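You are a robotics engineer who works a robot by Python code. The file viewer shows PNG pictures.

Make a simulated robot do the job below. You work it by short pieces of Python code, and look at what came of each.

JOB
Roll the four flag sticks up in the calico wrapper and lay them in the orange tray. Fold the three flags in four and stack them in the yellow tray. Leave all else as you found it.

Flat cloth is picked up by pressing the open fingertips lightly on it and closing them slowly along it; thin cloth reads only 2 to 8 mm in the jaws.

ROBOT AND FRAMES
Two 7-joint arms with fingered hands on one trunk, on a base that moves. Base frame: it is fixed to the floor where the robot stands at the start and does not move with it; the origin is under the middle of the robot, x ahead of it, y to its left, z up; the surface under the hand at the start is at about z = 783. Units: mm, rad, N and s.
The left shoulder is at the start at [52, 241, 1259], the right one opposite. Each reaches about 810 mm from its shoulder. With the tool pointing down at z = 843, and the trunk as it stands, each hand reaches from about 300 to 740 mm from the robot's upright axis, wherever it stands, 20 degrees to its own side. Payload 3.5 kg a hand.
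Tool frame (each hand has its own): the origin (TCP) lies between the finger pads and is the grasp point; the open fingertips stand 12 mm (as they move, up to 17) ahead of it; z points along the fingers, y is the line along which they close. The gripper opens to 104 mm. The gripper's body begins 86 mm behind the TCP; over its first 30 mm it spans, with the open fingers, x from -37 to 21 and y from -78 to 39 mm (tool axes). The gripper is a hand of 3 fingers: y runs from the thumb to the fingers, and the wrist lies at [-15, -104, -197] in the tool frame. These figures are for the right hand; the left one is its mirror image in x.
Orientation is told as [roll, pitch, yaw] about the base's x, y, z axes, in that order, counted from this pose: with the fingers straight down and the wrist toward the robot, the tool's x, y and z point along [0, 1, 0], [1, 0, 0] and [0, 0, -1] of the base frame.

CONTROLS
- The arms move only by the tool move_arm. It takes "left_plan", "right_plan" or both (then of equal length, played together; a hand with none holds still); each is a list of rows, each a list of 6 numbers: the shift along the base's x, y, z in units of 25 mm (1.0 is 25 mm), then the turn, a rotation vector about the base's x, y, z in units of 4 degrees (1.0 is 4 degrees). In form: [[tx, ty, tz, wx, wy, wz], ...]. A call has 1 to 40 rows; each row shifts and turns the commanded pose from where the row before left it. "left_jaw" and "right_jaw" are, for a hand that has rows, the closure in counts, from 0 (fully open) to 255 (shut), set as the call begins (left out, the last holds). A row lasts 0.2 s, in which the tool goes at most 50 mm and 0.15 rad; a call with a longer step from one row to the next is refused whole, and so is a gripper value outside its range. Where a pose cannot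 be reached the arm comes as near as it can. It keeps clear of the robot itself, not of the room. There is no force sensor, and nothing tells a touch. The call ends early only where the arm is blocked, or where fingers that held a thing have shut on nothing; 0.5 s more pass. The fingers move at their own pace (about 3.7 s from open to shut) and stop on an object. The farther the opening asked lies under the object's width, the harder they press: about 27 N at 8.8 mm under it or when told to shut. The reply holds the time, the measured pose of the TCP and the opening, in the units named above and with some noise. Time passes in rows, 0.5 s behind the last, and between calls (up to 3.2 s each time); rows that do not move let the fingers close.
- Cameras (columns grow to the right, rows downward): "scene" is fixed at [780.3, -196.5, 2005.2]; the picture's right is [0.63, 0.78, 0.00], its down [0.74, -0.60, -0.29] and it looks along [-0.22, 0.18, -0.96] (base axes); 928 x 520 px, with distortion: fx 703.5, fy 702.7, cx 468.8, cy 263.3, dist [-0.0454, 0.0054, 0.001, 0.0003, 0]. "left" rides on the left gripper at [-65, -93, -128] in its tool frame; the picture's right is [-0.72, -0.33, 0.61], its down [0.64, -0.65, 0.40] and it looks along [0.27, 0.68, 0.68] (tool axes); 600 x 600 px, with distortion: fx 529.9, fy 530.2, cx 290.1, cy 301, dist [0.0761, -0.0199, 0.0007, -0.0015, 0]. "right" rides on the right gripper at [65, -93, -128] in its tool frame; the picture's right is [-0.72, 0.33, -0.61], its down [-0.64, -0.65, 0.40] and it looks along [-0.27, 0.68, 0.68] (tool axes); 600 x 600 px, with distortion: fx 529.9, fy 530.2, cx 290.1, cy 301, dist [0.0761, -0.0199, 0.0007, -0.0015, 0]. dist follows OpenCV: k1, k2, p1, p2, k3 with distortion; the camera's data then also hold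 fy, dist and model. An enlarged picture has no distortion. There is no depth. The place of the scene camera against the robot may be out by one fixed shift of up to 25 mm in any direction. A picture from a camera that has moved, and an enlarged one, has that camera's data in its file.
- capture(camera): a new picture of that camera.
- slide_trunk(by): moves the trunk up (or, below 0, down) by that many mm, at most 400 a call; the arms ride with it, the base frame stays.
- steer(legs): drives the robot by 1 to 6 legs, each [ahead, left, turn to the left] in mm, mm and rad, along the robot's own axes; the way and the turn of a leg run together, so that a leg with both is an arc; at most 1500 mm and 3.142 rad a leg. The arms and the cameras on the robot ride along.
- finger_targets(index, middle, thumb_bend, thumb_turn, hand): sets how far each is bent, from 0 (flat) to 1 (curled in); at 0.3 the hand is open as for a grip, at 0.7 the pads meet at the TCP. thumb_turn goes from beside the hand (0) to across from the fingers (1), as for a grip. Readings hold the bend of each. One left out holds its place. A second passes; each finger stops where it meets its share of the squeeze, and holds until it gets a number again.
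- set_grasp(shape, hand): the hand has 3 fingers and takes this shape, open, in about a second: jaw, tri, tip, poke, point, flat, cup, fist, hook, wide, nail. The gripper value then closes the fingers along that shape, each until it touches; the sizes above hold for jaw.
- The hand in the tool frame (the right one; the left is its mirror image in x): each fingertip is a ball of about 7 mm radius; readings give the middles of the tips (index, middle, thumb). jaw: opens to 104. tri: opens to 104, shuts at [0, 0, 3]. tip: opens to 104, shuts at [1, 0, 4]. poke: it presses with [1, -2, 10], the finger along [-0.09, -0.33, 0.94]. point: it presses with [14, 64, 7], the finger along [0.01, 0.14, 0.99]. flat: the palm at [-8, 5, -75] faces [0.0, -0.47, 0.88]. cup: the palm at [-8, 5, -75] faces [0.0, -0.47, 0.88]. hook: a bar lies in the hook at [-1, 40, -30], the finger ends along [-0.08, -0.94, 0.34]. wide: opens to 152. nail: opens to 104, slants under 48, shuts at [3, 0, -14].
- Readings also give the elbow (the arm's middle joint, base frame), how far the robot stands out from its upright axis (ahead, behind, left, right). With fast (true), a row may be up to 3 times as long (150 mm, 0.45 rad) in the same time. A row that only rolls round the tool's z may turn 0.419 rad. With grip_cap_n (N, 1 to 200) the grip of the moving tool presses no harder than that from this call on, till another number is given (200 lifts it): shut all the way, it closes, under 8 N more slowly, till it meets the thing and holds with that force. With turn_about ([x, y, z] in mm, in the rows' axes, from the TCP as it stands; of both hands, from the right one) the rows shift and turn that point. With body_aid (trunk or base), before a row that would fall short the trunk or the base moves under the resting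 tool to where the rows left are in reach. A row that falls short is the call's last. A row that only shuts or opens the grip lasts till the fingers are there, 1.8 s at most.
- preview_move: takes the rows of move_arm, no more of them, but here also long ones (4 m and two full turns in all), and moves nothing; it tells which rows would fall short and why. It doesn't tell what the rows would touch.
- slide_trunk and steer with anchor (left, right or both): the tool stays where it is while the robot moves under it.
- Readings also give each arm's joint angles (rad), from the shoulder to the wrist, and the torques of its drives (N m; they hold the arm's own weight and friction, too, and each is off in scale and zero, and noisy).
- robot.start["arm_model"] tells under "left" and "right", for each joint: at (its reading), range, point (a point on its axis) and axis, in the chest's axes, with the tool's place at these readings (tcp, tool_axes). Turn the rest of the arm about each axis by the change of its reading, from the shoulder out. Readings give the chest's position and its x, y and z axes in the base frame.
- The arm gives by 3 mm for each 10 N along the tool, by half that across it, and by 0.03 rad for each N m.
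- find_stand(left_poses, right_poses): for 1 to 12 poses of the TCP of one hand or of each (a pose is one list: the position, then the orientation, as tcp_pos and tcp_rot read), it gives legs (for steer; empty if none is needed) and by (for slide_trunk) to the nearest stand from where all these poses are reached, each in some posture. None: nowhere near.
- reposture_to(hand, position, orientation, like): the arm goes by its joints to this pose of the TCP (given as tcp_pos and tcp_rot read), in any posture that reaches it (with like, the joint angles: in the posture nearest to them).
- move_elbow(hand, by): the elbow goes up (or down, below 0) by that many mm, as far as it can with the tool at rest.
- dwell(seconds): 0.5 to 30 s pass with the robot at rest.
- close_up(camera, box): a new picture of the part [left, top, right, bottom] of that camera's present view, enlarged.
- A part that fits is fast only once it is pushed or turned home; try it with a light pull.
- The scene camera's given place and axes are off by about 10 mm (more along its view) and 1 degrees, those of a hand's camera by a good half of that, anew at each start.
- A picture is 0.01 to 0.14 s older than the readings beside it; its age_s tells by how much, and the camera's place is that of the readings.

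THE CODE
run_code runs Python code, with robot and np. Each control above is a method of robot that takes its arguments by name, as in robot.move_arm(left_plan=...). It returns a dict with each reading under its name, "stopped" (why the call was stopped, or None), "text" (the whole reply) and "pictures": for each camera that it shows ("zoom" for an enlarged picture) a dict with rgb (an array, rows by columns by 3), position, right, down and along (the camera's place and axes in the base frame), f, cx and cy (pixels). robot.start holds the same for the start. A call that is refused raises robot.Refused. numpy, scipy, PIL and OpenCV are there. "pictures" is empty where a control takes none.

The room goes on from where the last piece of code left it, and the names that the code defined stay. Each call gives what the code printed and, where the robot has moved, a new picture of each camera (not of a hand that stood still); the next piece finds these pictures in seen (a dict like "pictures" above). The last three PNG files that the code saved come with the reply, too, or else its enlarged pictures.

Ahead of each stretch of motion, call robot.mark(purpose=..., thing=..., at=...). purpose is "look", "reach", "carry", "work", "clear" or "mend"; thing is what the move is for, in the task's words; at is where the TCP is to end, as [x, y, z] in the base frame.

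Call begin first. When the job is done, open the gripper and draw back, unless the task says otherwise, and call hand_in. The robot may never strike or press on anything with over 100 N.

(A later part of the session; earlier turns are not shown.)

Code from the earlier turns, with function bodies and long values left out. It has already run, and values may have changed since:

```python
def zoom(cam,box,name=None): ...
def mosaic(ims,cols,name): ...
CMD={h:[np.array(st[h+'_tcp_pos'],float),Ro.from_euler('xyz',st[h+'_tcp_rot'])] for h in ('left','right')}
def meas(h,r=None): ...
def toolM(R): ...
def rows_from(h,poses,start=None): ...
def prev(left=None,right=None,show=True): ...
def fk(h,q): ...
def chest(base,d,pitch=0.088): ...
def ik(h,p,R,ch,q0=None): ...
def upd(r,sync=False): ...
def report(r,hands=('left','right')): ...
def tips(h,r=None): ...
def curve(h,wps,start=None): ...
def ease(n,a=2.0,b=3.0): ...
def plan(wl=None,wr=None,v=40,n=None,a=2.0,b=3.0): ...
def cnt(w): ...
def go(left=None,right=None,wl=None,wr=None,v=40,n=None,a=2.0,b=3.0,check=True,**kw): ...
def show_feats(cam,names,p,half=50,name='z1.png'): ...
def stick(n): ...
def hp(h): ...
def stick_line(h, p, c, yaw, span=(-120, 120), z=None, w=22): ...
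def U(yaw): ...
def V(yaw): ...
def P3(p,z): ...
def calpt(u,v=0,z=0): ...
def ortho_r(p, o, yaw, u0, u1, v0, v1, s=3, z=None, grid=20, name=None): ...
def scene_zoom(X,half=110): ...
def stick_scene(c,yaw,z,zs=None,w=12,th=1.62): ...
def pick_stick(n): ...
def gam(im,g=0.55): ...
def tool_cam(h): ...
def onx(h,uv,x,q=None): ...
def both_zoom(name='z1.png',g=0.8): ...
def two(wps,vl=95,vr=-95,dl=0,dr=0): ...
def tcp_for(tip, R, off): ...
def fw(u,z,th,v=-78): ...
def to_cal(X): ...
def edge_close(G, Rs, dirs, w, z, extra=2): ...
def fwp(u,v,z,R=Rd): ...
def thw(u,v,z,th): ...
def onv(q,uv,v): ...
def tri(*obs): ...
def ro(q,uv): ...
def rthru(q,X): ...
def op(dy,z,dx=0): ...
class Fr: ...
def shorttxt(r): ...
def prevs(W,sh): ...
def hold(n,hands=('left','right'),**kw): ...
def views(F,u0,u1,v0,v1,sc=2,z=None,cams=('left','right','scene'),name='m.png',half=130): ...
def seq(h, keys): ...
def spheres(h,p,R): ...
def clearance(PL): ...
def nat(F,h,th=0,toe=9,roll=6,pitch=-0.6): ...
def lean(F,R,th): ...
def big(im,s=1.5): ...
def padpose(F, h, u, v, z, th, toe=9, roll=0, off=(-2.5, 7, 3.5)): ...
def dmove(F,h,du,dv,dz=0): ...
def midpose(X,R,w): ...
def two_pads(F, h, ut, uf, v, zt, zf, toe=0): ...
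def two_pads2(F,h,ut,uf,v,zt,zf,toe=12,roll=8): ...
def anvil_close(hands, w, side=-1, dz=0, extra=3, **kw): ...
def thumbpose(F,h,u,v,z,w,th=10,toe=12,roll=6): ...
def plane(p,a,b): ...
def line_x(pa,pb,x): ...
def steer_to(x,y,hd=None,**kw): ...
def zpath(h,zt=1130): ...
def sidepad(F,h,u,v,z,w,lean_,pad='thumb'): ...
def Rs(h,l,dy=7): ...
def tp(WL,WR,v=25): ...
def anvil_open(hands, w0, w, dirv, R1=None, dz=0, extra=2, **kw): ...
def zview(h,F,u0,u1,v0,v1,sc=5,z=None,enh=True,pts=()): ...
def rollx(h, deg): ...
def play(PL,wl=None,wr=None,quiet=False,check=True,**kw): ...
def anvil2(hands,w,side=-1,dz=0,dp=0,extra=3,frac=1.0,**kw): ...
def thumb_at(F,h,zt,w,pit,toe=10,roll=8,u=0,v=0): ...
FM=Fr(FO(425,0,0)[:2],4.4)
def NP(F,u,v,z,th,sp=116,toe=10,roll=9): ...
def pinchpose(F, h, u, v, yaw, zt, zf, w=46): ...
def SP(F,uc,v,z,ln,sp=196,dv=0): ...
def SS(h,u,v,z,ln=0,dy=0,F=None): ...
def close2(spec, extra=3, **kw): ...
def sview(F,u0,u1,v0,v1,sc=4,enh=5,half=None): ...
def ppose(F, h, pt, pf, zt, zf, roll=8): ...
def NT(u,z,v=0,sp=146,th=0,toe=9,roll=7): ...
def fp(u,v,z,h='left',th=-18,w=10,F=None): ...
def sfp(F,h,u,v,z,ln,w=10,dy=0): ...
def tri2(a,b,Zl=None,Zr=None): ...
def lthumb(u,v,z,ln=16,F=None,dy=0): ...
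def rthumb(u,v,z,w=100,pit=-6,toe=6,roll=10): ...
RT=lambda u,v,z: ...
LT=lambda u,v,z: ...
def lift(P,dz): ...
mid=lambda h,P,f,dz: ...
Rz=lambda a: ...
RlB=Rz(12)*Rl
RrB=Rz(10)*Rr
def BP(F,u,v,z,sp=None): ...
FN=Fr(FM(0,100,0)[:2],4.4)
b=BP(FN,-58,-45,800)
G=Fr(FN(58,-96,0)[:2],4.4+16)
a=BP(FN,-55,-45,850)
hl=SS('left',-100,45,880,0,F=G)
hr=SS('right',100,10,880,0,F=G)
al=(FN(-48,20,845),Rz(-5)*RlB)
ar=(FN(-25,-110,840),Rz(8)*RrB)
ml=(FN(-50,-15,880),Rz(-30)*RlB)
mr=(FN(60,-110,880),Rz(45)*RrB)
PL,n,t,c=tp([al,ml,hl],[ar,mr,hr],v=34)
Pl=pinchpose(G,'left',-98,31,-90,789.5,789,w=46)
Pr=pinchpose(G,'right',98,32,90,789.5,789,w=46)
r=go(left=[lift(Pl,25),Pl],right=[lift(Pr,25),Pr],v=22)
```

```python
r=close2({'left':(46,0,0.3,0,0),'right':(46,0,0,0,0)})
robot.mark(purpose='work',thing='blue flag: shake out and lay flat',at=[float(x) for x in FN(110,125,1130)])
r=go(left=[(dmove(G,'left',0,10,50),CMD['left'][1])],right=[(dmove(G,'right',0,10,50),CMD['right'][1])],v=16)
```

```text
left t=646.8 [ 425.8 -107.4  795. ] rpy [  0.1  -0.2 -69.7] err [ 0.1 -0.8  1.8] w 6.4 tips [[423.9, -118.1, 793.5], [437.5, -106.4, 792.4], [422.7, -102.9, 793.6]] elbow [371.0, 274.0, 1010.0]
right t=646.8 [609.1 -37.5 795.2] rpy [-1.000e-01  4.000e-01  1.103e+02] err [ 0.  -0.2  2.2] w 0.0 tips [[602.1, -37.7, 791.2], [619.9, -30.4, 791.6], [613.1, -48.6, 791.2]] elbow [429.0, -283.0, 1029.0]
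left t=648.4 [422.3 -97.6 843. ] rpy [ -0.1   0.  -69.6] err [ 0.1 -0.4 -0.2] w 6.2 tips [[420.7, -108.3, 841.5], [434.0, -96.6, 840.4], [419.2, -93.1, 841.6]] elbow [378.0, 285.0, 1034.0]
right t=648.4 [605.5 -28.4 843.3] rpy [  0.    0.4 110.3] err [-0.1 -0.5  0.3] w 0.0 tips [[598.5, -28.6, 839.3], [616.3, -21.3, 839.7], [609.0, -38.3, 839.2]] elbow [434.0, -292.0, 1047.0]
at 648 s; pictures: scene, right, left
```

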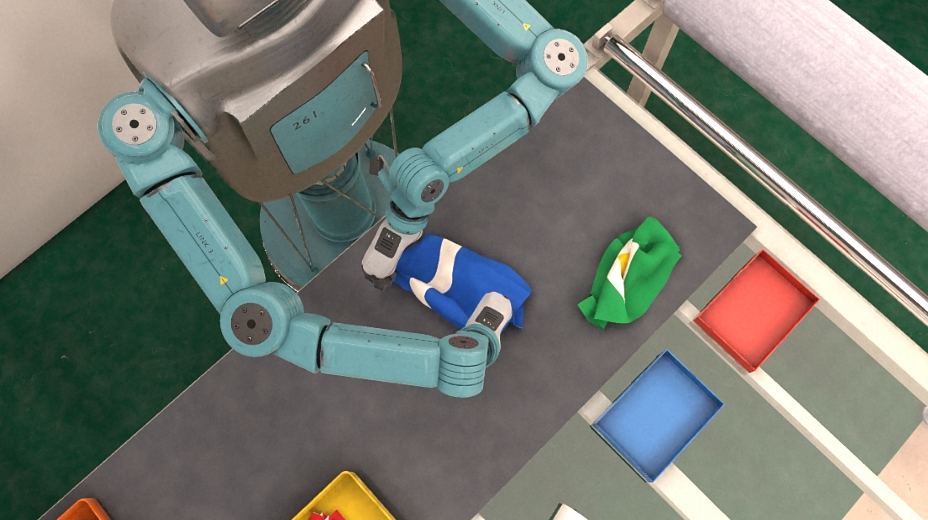

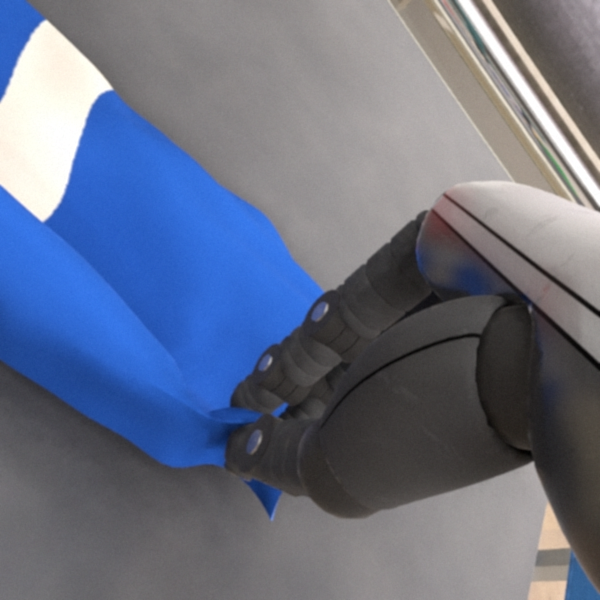

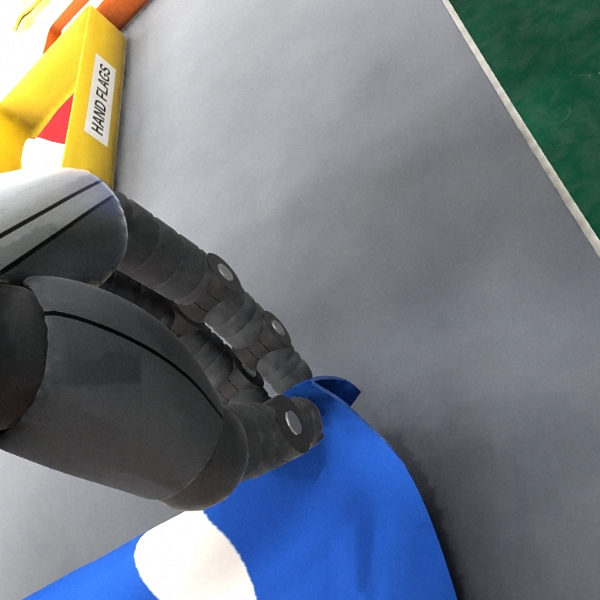

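```python
G2=Fr(FN(35,0,0)[:2],4.4+7)
W=[SP(G2,0,10,980,0,196),SP(FN,18,112,1130,0,197)]
PL,n,t,c=tp([w[0] for w in W],[w[1] for w in W],v=30); print(n,t,c)
if t=='OK': r=play(PL)
```

```text
15 OK 97
left t=652.2 [ 375.5   95.7 1129.5] rpy [ -0.2   0.  -85.5] err [ 1.2  0.4 -0.5] w 6.0 tips [[371.1, 85.8, 1128.0], [387.0, 93.5, 1126.9], [373.8, 100.9, 1128.1]] elbow [310.0, 427.0, 1179.0]
right t=652.2 [ 571.6  110.3 1130.1] rpy [-0.3 -0.1 94.6] err [ 0.8 -0.1  0.1] w 0.0 tips [[564.9, 112.1, 1126.1], [583.9, 114.2, 1126.6], [572.3, 99.8, 1125.9]] elbow [425.0, -193.0, 1226.0]
at 652 s; pictures: scene, right, left
```

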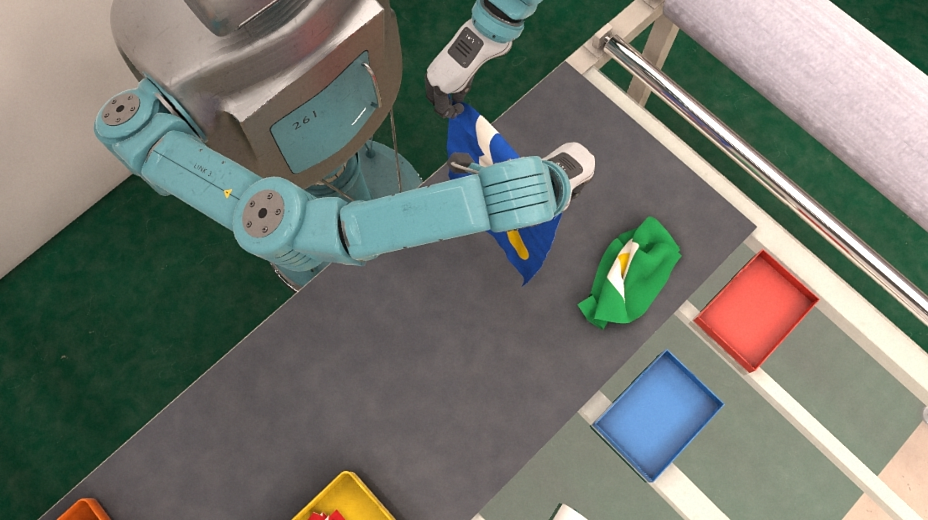

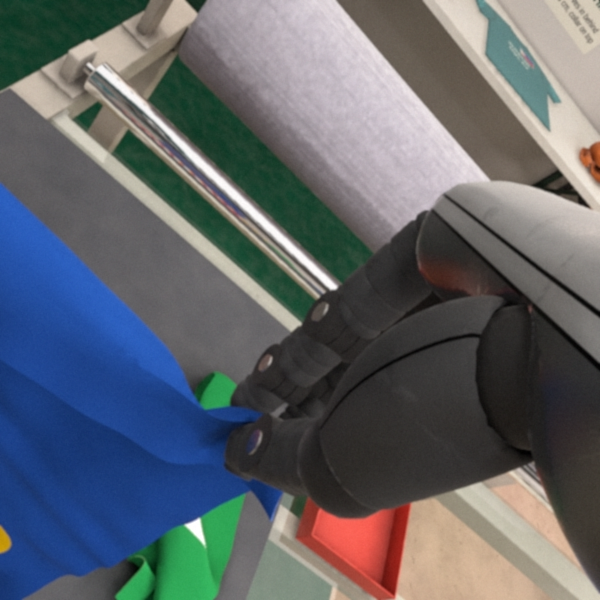

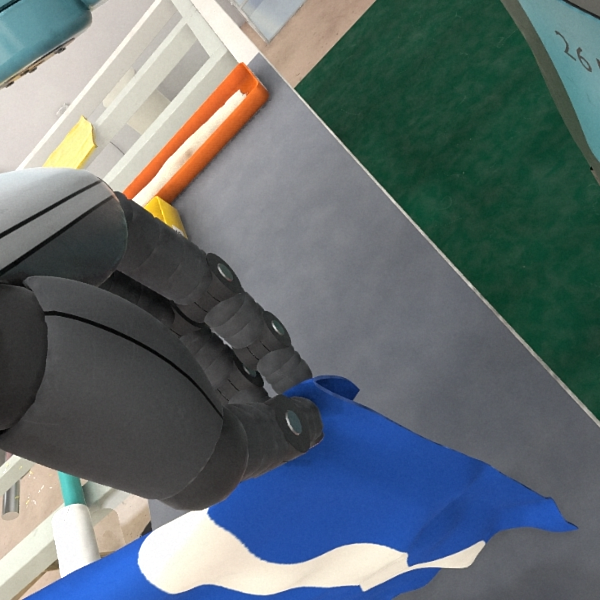

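```python
W=[SP(FN,18,98,1090,0,197),SP(FN,18,40,1030,0,197),SP(FN,18,-55,945,0,197),SP(FN,18,-150,860,0,197)]
PL,n,t,c=tp([w[0] for w in W],[w[1] for w in W],v=24); print(n,t,c)
if t=='OK': r=play(PL)
mosaic([sview(FN,-140,200,-260,180,sc=2.2,enh=2)],1,'m.png')
```

```text
19 OK 99
left t=660.0 [ 394.6 -166.1  859.7] rpy [ -0.2   0.  -85.5] err [ 0.2 -0.2 -0.3] w 6.0 tips [[390.2, -176.0, 858.2], [406.1, -168.3, 857.1], [392.9, -160.9, 858.3]] elbow [392.0, 219.0, 1047.0]
right t=660.0 [ 590.2 -151.3  860.8] rpy [-0.   0.1 94.6] err [-0.7 -0.5  0.8] w 0.0 tips [[583.4, -149.5, 856.8], [602.5, -147.4, 857.2], [590.8, -161.8, 856.6]] elbow [396.0, -429.0, 1078.0]
at 660 s; pictures: scene, right, left, m.png
```

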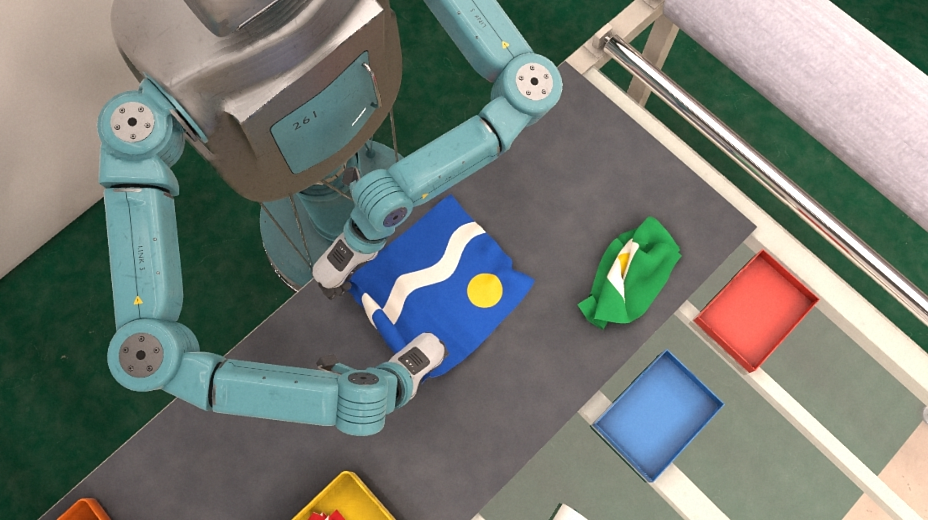

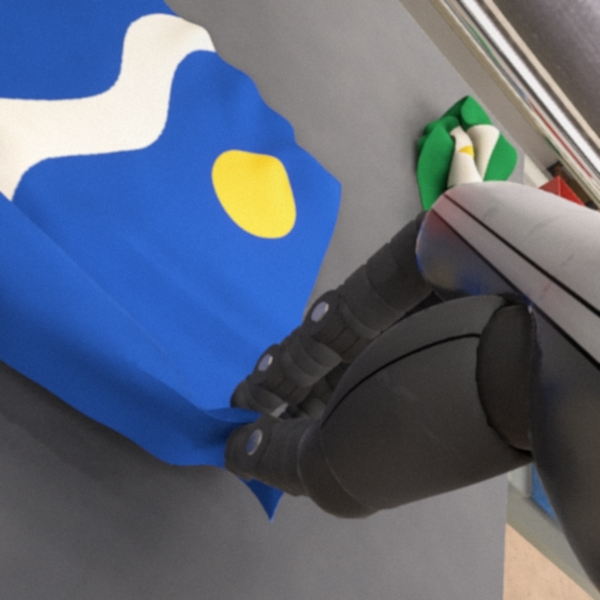

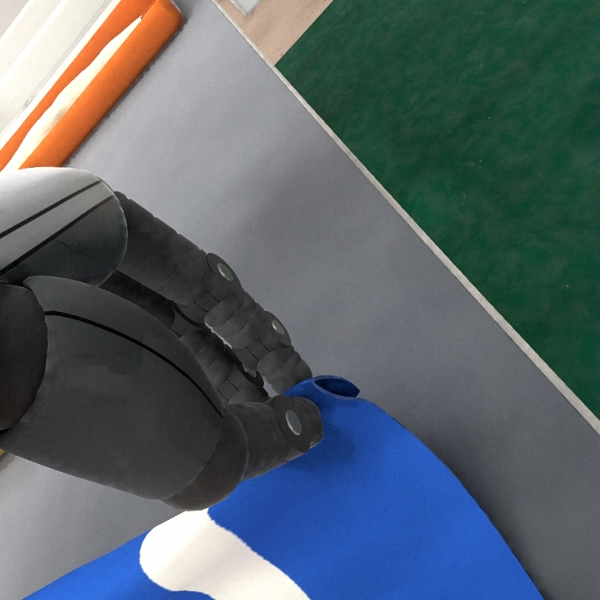

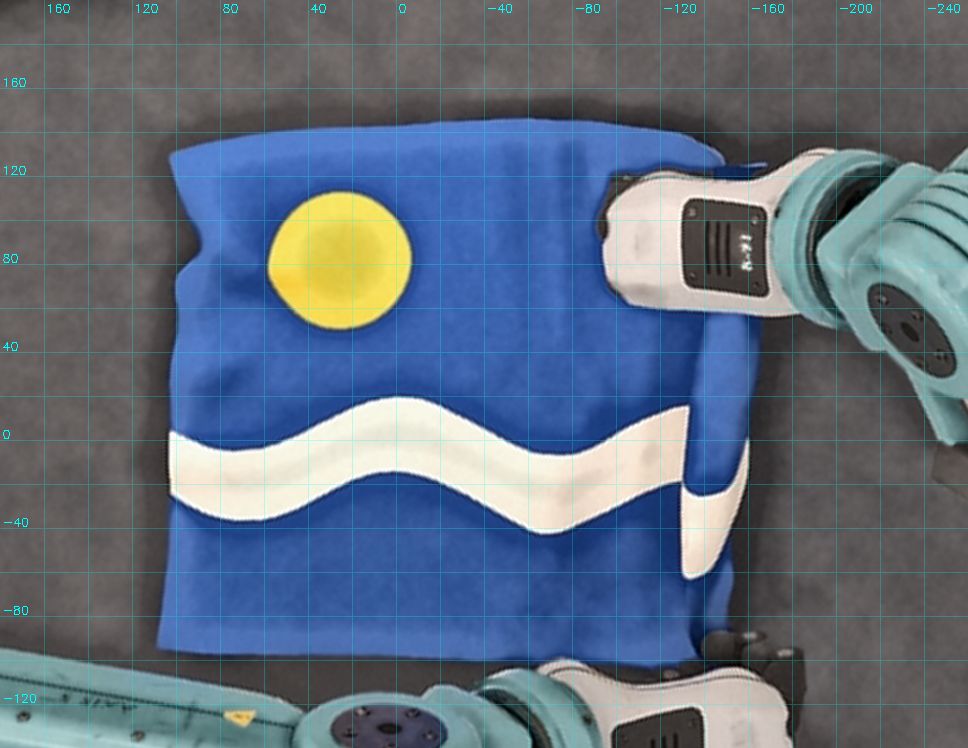

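```python
r=steer_to(46.2,-131,0.076)
print(FM.inv(CMD['left'][0]),FM.inv(CMD['right'][0]))
mosaic([sview(FM,-140,200,-260,180,sc=2.2,enh=2)],1,'m.png')
```

```text
leg [-4.000e-01 -9.013e+01 -1.000e-02] -> [43.7, -122.8, 0.077] None
left t=661.6 [ 399.8 -258.3  859.9] rpy [ -0.2   0.  -86.2] err [0. 0. 0.] w 6.0 tips [[395.2, -268.1, 858.4], [411.3, -260.6, 857.3], [398.1, -253.1, 858.5]] elbow [402.0, 126.0, 1047.0]
right t=661.6 [ 596.5 -246.1  860.7] rpy [ 0.   0.1 93.9] err [0. 0. 0.] w 0.0 tips [[589.8, -244.3, 856.7], [608.9, -242.4, 857.1], [597.0, -256.6, 856.5]] elbow [398.0, -521.0, 1078.0]
[ -82.24354332 -142.50781309  859.9       ] [ 114.81270519 -145.43440235  860.7       ]
at 662 s; pictures: scene, right, left, m.png
```

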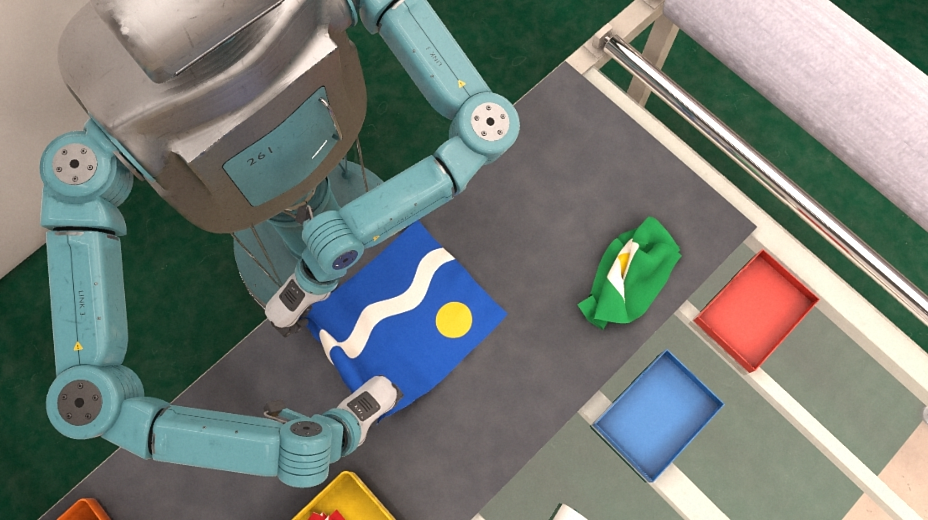

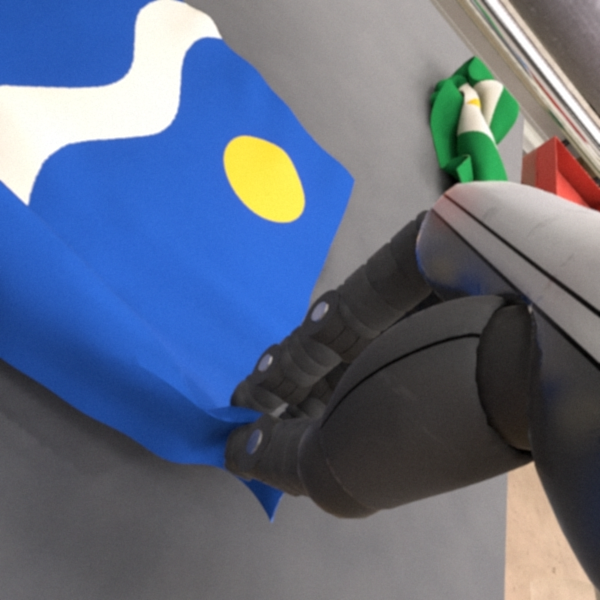

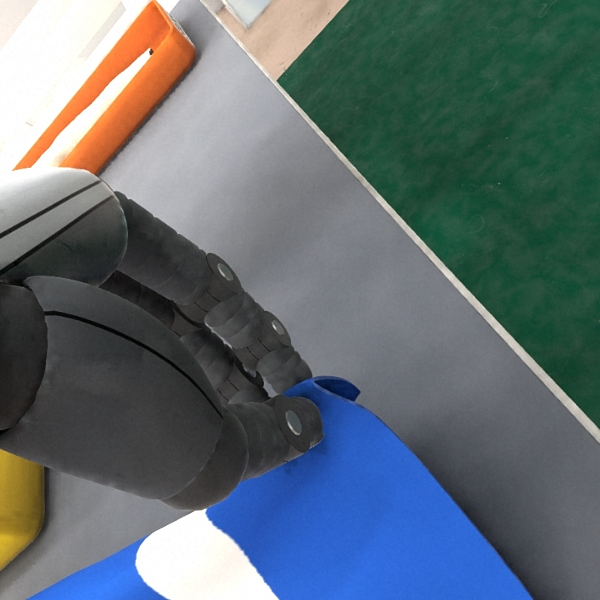

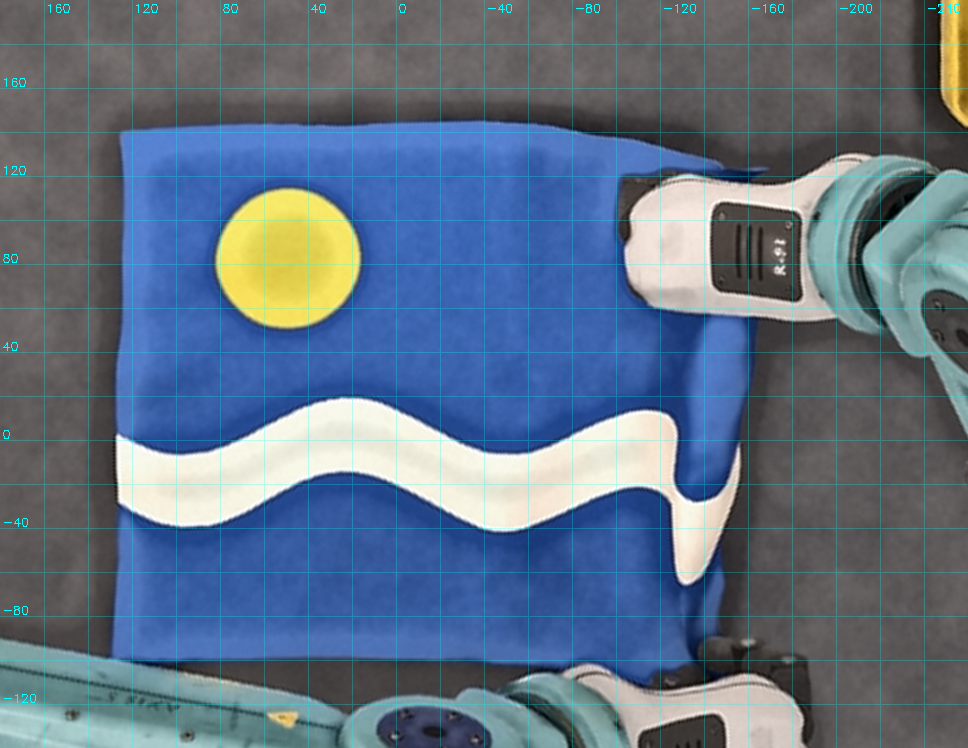

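```python
def SPz(F,uc,v,z,sp=197): return SP(F,uc,v,z,0,sp)
W=[SPz(FM,18,-160,830),SPz(FM,18,-163,812),SPz(FM,18,-160,795.0)]
PL,n,t,c=tp([w[0] for w in W],[w[1] for w in W],v=14); print(n,t,c)
e=SPz(FM,18,-184,795); print(shorttxt(prev(PL['left']+[e[0]],PL['right']+[e[1]],show=False)))
```

```text
8 OK 99
OK
at 662 s; pictures: scene
```

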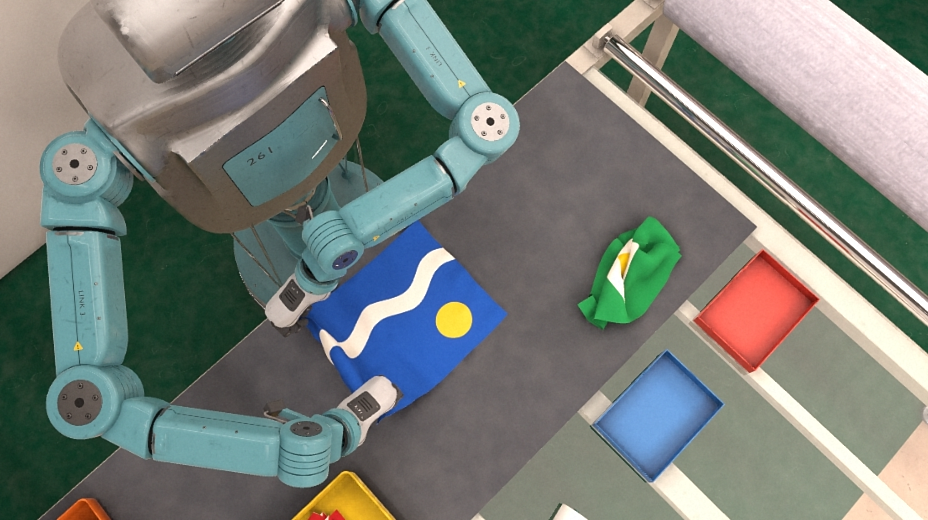

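```python
W=[SPz(FM,16,-160,830),SPz(FM,16,-163,812),SPz(FM,16,-160,794.4)]
PL,n,t,c=tp([w[0] for w in W],[w[1] for w in W],v=14)
r=play(PL)
for h in ('left','right'): print(r[h+'_fingertips'],[FM.inv(t).round(1) for t in tips(h)])
mosaic([sview(FM,-140,200,-260,180,sc=2.2,enh=2)],1,'m.png')
```

```text
left t=663.5 [ 400.7 -277.2  796.1] rpy [ -0.1  -0.1 -85.8] err [-0.2 -1.4  1.7] w 6.2 tips [[396.2, -287.1, 794.6], [412.2, -279.5, 793.5], [399.0, -272.0, 794.7]] elbow [388.0, 107.0, 1012.0]
right t=663.5 [ 597.2 -261.9  795.9] rpy [ 0.   0.1 94.4] err [-0.1 -1.3  1.5] w 0.0 tips [[590.4, -260.1, 791.9], [609.5, -258.0, 792.3], [597.8, -272.4, 791.7]] elbow [392.0, -517.0, 1046.0]
[[-5.2, 9.5, 1.5], [11.3, 3.1, 2.6], [-1.3, -5.3, 1.4]] [array([ -88. , -170.9,  794.6]), array([ -71.5, -164.6,  793.5]), array([ -84.1, -156.1,  794.7])]
[[6.6, 2.3, 4.0], [-12.6, 2.9, 3.6], [0.2, -10.5, 4.2]] [array([ 107.7, -159. ,  791.9]), array([ 126.9, -158.3,  792.3]), array([ 114.1, -171.7,  791.7])]
at 663 s; pictures: scene, right, left, m.png
```

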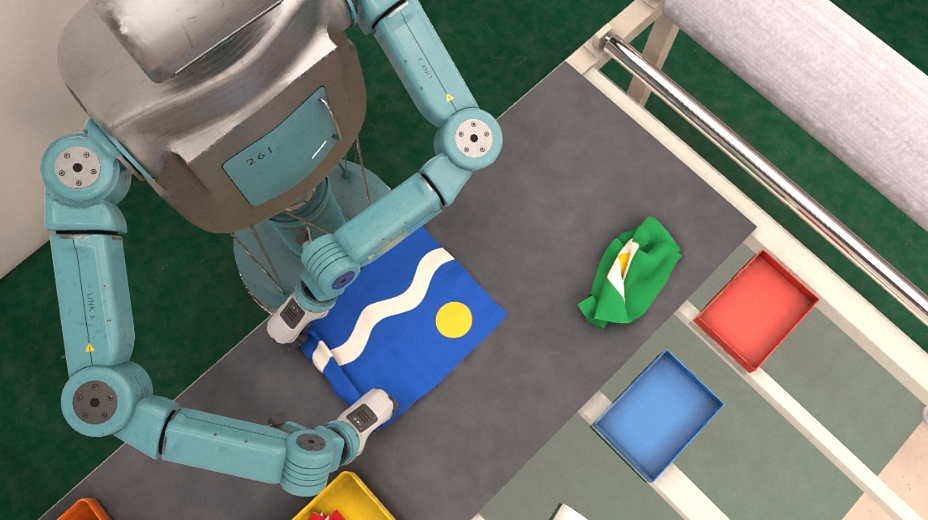

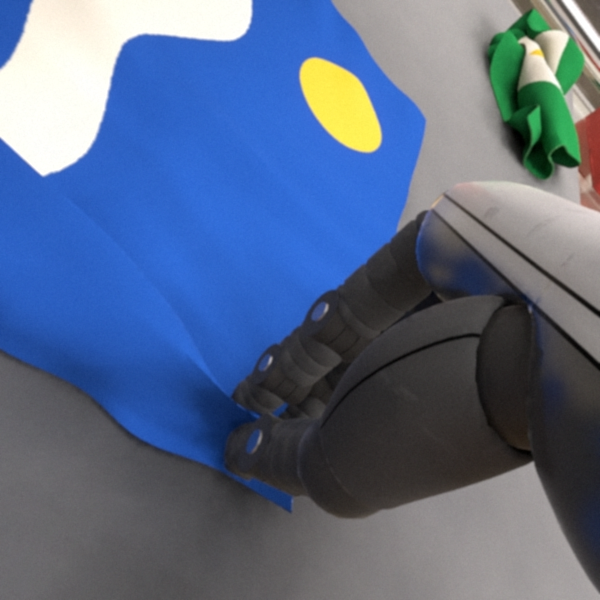

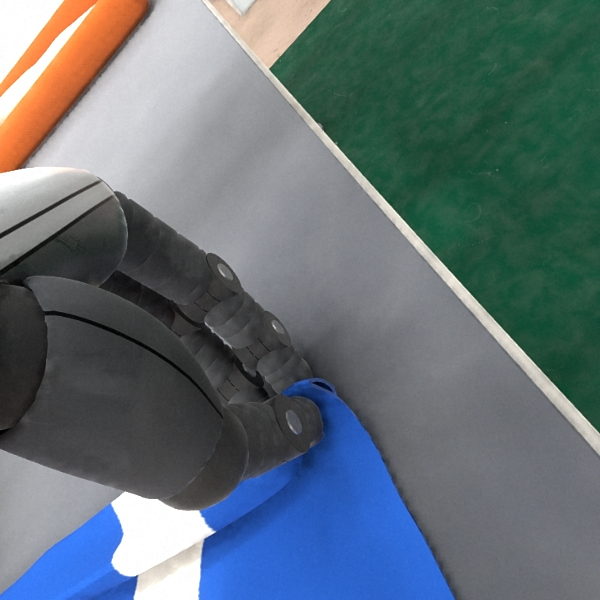

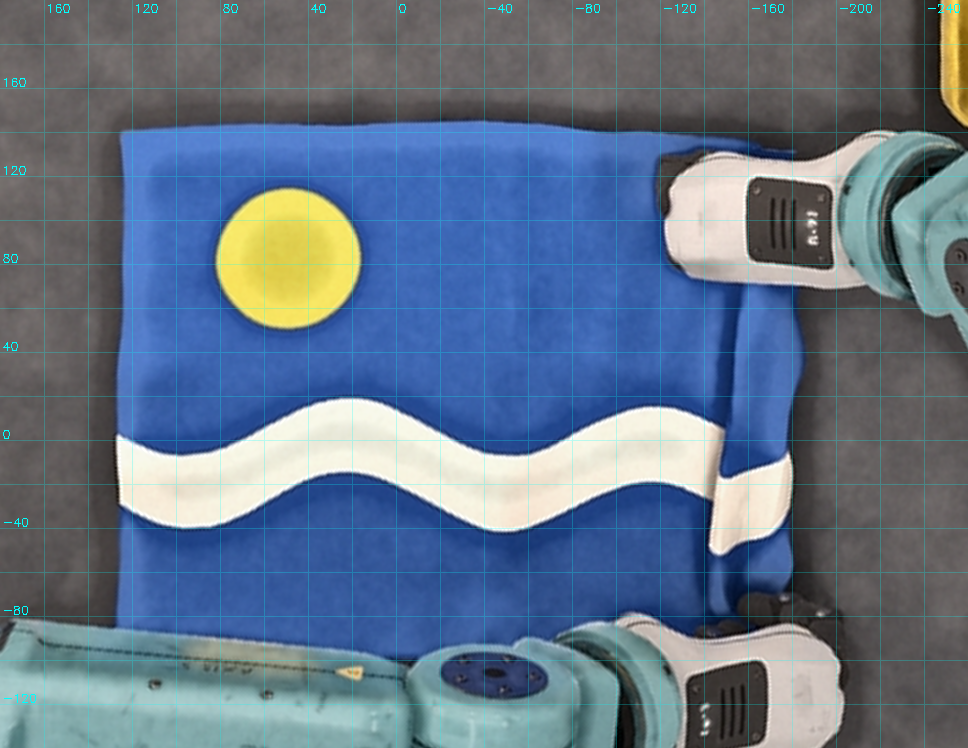

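```python
dv=FM(0,-1,0)-FM(0,0,0)
r=anvil_open(('left','right'),2,50,{'left':dv,'right':dv},dz=-0.4)
for h in ('left','right'): print(r[h+'_fingertips'],[FM.inv(t).round(1) for t in tips(h)])
mosaic([sview(FM,-140,200,-260,180,sc=2.2,enh=2)],1,'m.png')
```

```text
left t=666.9 [ 402.5 -300.7  795.6] rpy [ -0.2   0.1 -85.8] err [-0.2 -1.   1.6] w 48.4 tips [[398.9, -332.9, 791.4], [415.8, -331.5, 791.4], [400.2, -270.2, 793.2]] elbow [381.0, 82.0, 1003.0]
right t=666.9 [ 599.3 -285.1  794.7] rpy [ 0.   0.  94.4] err [ 0.2 -0.5  0.7] w 50.8 tips [[591.0, -252.9, 790.7], [607.7, -252.2, 790.9], [601.3, -318.1, 791.3]] elbow [385.0, -526.0, 1047.0]
[[-5.9, 31.9, 4.2], [11.0, 31.7, 4.1], [-0.1, -30.6, 2.5]] [array([ -88.8, -216.9,  791.4]), array([ -71.9, -216.7,  791.4]), array([ -82.8, -154.4,  793.2])]
[[5.8, 32.7, 4.0], [-10.9, 32.2, 3.8], [0.6, -33.1, 3.4]] [array([ 108.8, -151.8,  790.7]), array([ 125.5, -152.3,  790.9]), array([ 114. , -217.6,  791.3])]
at 667 s; pictures: scene, right, left, m.png
```

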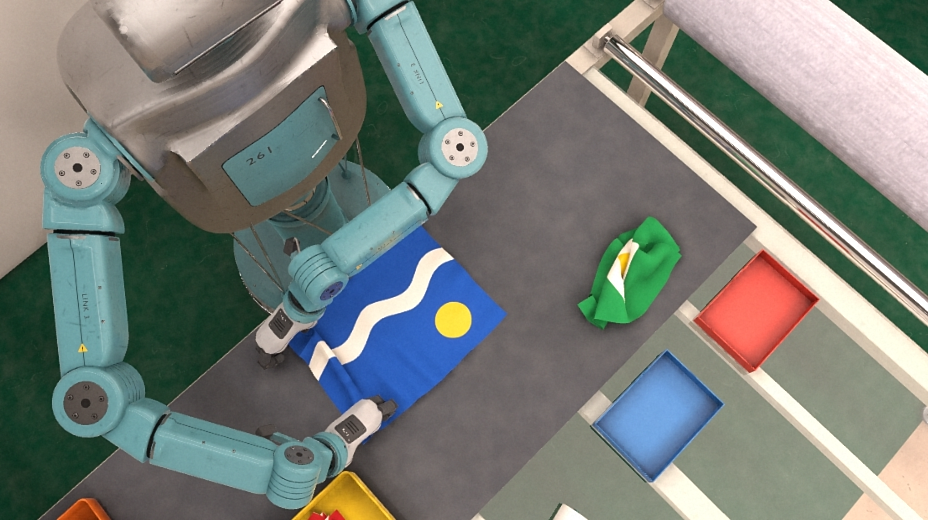

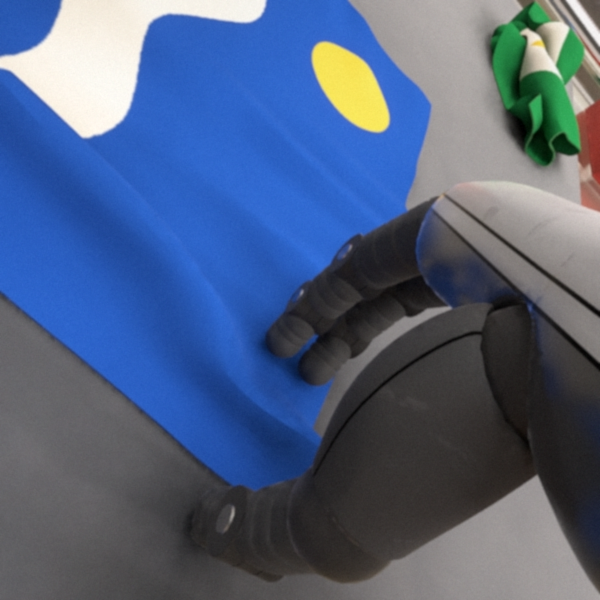

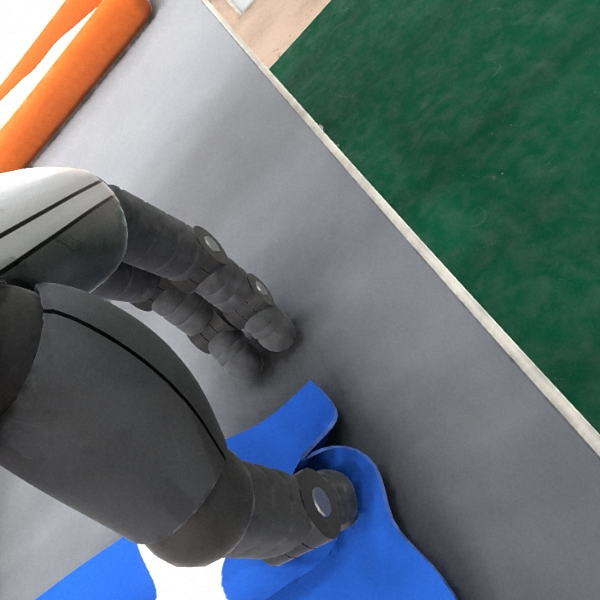

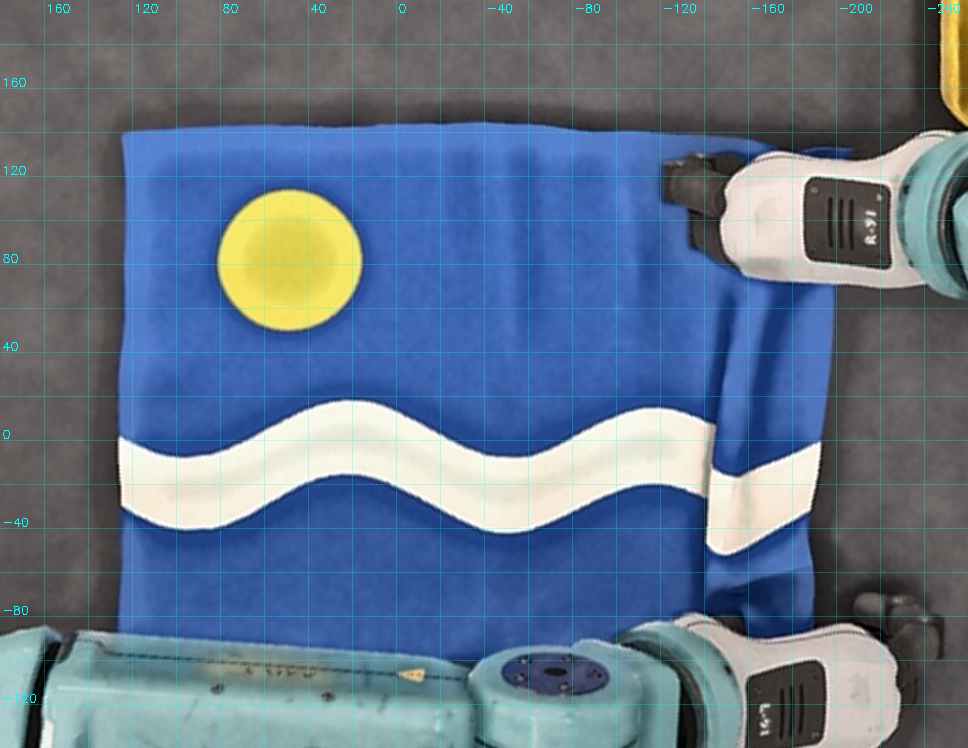

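```python
a=zoom('left',[170,280,450,560])['rgb']; b=zoom('right',[0,200,400,600])['rgb']
ims=[zview('left',FM,-120,0,-240,-120,sc=5,z=785,enh=False),zview('right',FM,30,150,-240,-120,sc=5,z=785,enh=False),a,b]
mosaic(ims,2,'m.png')
```

```text
at 667 s; pictures: m.png
```

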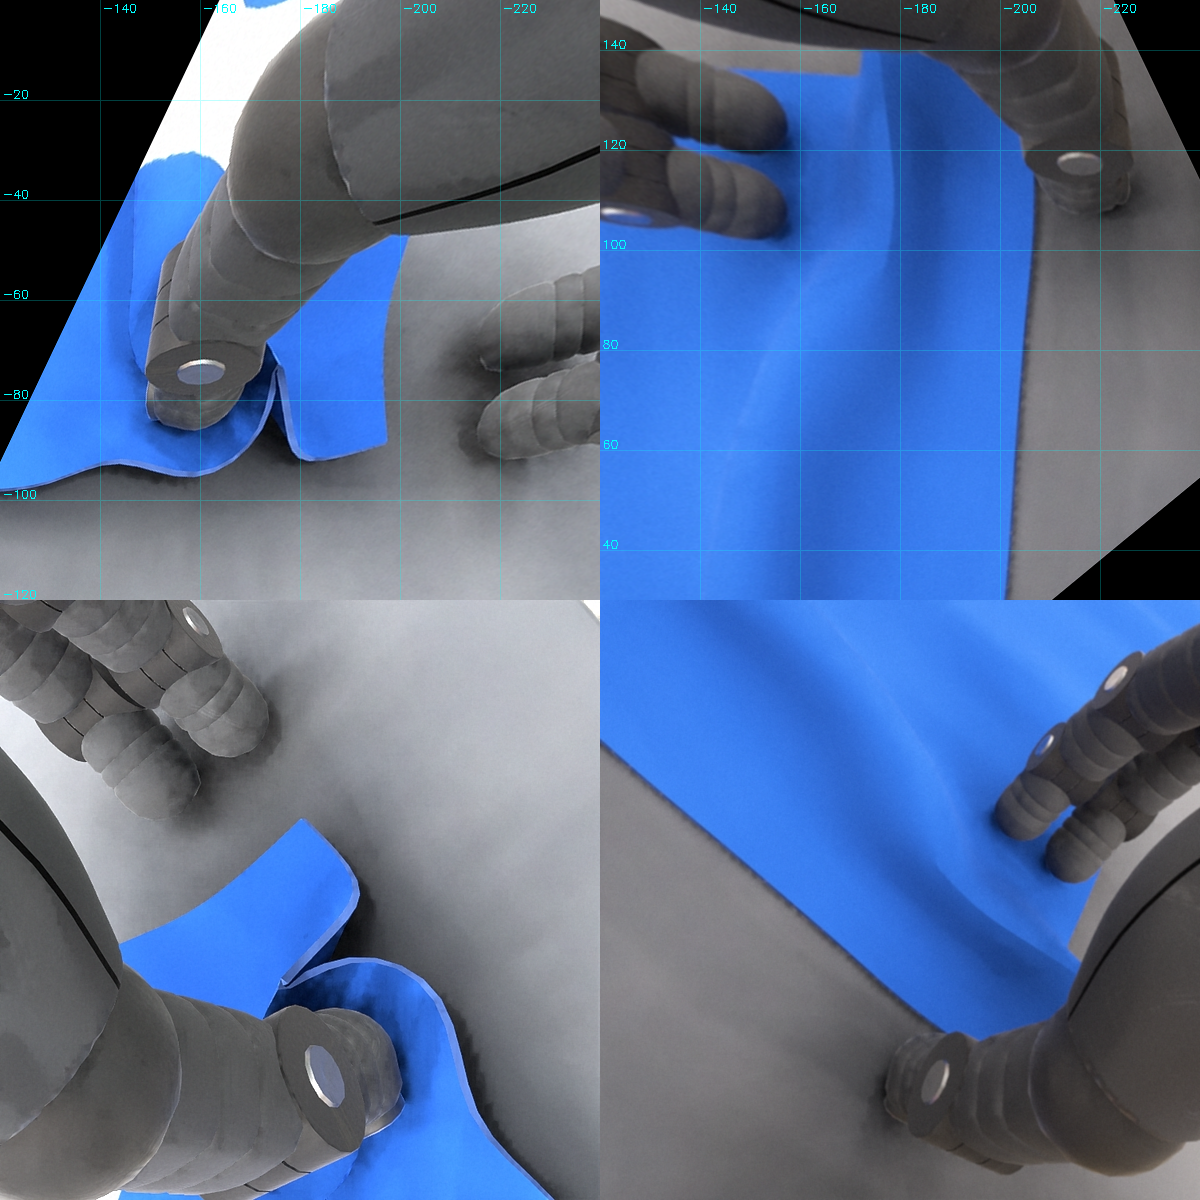

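```python
Pl=pinchpose(FM,'left',-79,-153,-90,789.8,789.0,w=48); Pr=pinchpose(FM,'right',114,-165,90,789.5,789.2,w=50)
cl,cr=tuple(CMD['left']),tuple(CMD['right'])
PL,n,t,c=tp([lift(cl,18),lift(Pl,26),lift(Pl,8),Pl],[lift(cr,16),lift(Pr,20),lift(Pr,8),Pr],v=16); print(n,t,c)
r=play(PL)
for h in ('left','right'): print(r[h+'_fingertips'],[FM.inv(t).round(1) for t in tips(h)])
ims=[zview('left',FM,-120,0,-230,-110,sc=5,z=785,enh=False),zview('right',FM,30,150,-230,-110,sc=5,z=785,enh=False)]
mosaic(ims,2,'m.png')
```

```text
8 OK 98
left t=669.1 [ 403.9 -269.8  795.7] rpy [ -0.1   0.2 -85.7] err [ 0.1 -1.3  2.6] w 49.6 tips [[400.4, -302.0, 791.4], [417.2, -300.6, 791.5], [402.5, -237.8, 793.7]] elbow [383.0, 113.0, 999.0]
right t=669.1 [ 596.9 -265.5  794.6] rpy [ 0.   0.1 94.4] err [-0.3  0.2  1.5] w 50.8 tips [[588.6, -233.4, 790.5], [605.3, -232.6, 790.7], [598.9, -298.6, 791.3]] elbow [391.0, -519.0, 1047.0]
[[-5.9, 31.9, 4.2], [11.0, 31.7, 4.1], [1.0, -32.0, 2.1]] [array([ -85. , -186.2,  791.4]), array([ -68.1, -186. ,  791.5]), array([ -78. , -122.3,  793.7])]
[[5.8, 32.7, 4.0], [-10.9, 32.2, 3.8], [0.6, -33.1, 3.4]] [array([ 107.9, -132.1,  790.5]), array([ 124.6, -132.6,  790.7]), array([ 113.1, -197.9,  791.3])]
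at 669 s; pictures: scene, right, left, m.png
```

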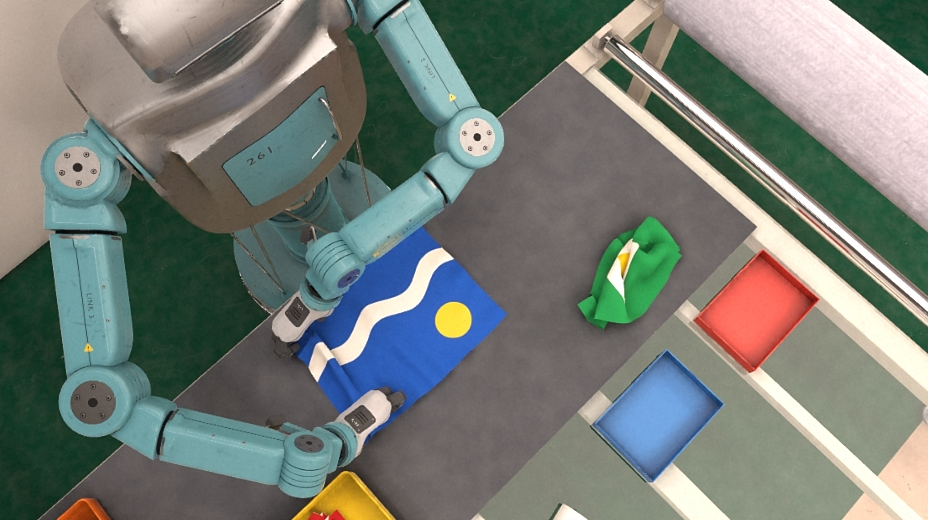

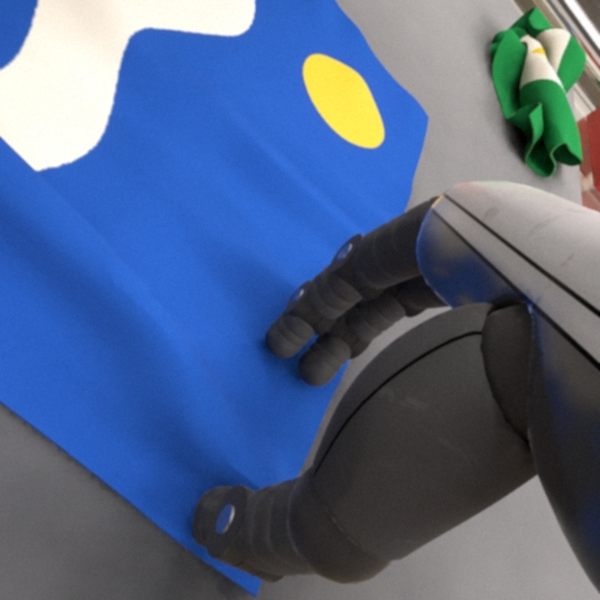

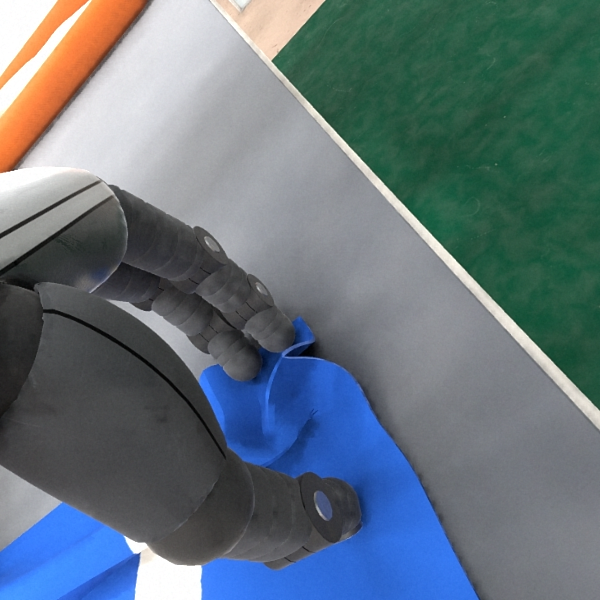

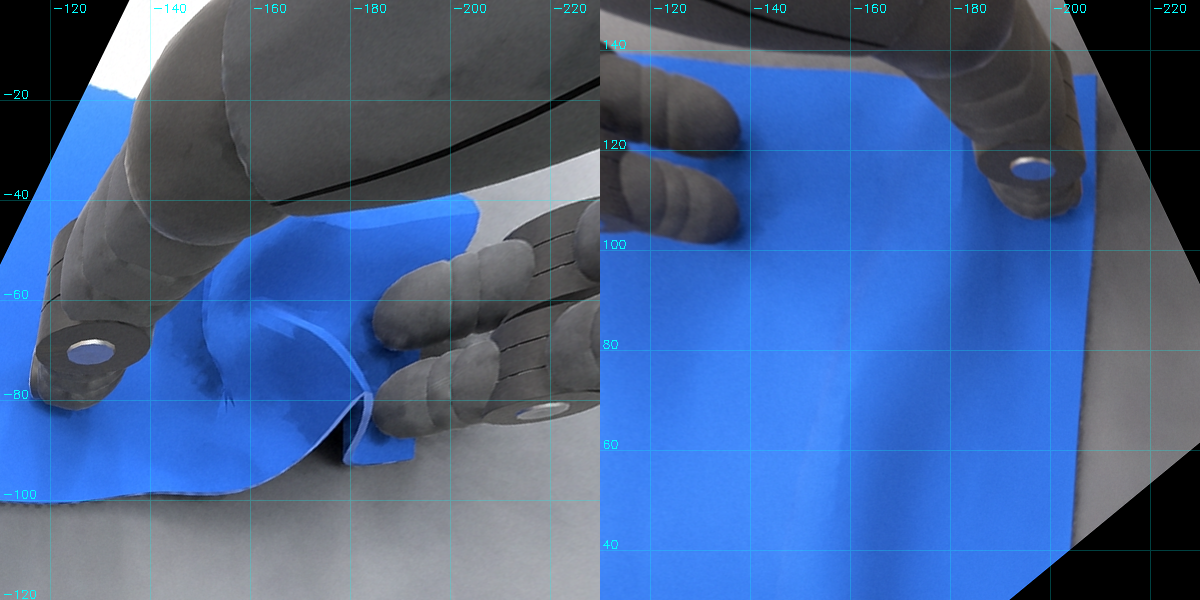

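```python
Pl2=pinchpose(FM,'left',-79,-170,-90,790.6,788.9,w=84); Pr2=pinchpose(FM,'right',114,-172,90,789.3,789.4,w=64)
Pl1=pinchpose(FM,'left',-79,-156,-90,790.0,788.4,w=54)
PL={'left':seq('left',[(1,*Pl1),(5,*Pl2),(3,*Pl2)]),'right':seq('right',[(3,*Pr2),(6,*Pr2)])}
r=play(PL,wl=84,wr=64)
for h in ('left','right'): print(r[h+'_fingertips'],[FM.inv(t).round(1) for t in tips(h)])
mosaic([sview(FM,-140,200,-260,180,sc=2.2,enh=2)],1,'m.png')
```

```text
left t=671.3 [ 404.5 -288.   795.6] rpy [ -0.1   0.3 -85.9] err [-0.6 -2.5  2.1] w 82.8 tips [[402.6, -337.4, 790.9], [419.5, -337.1, 792.0], [400.3, -238.0, 793.3]] elbow [382.0, 94.0, 1000.0]
right t=671.3 [ 597.5 -272.3  794.6] rpy [-0.1 -0.4 94.3] err [-0.2  0.3  1.6] w 63.4 tips [[587.5, -234.5, 790.6], [604.3, -232.1, 791.0], [601.2, -312.9, 791.4]] elbow [388.0, -522.0, 1047.0]
[[-5.4, 49.2, 4.5], [11.4, 50.1, 3.3], [-0.6, -50.2, 2.6]] [array([ -85.5, -221.6,  790.9]), array([ -68.7, -222.6,  792. ]), array([ -80.2, -122.3,  793.3])]
[[7.1, 38.4, 4.3], [-9.8, 39.5, 3.9], [-0.6, -40.8, 2.9]] [array([ 106.8, -133.2,  790.6]), array([ 123.7, -132.1,  791. ]), array([ 114.3, -212.4,  791.4])]
at 671 s; pictures: scene, right, left, m.png
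```

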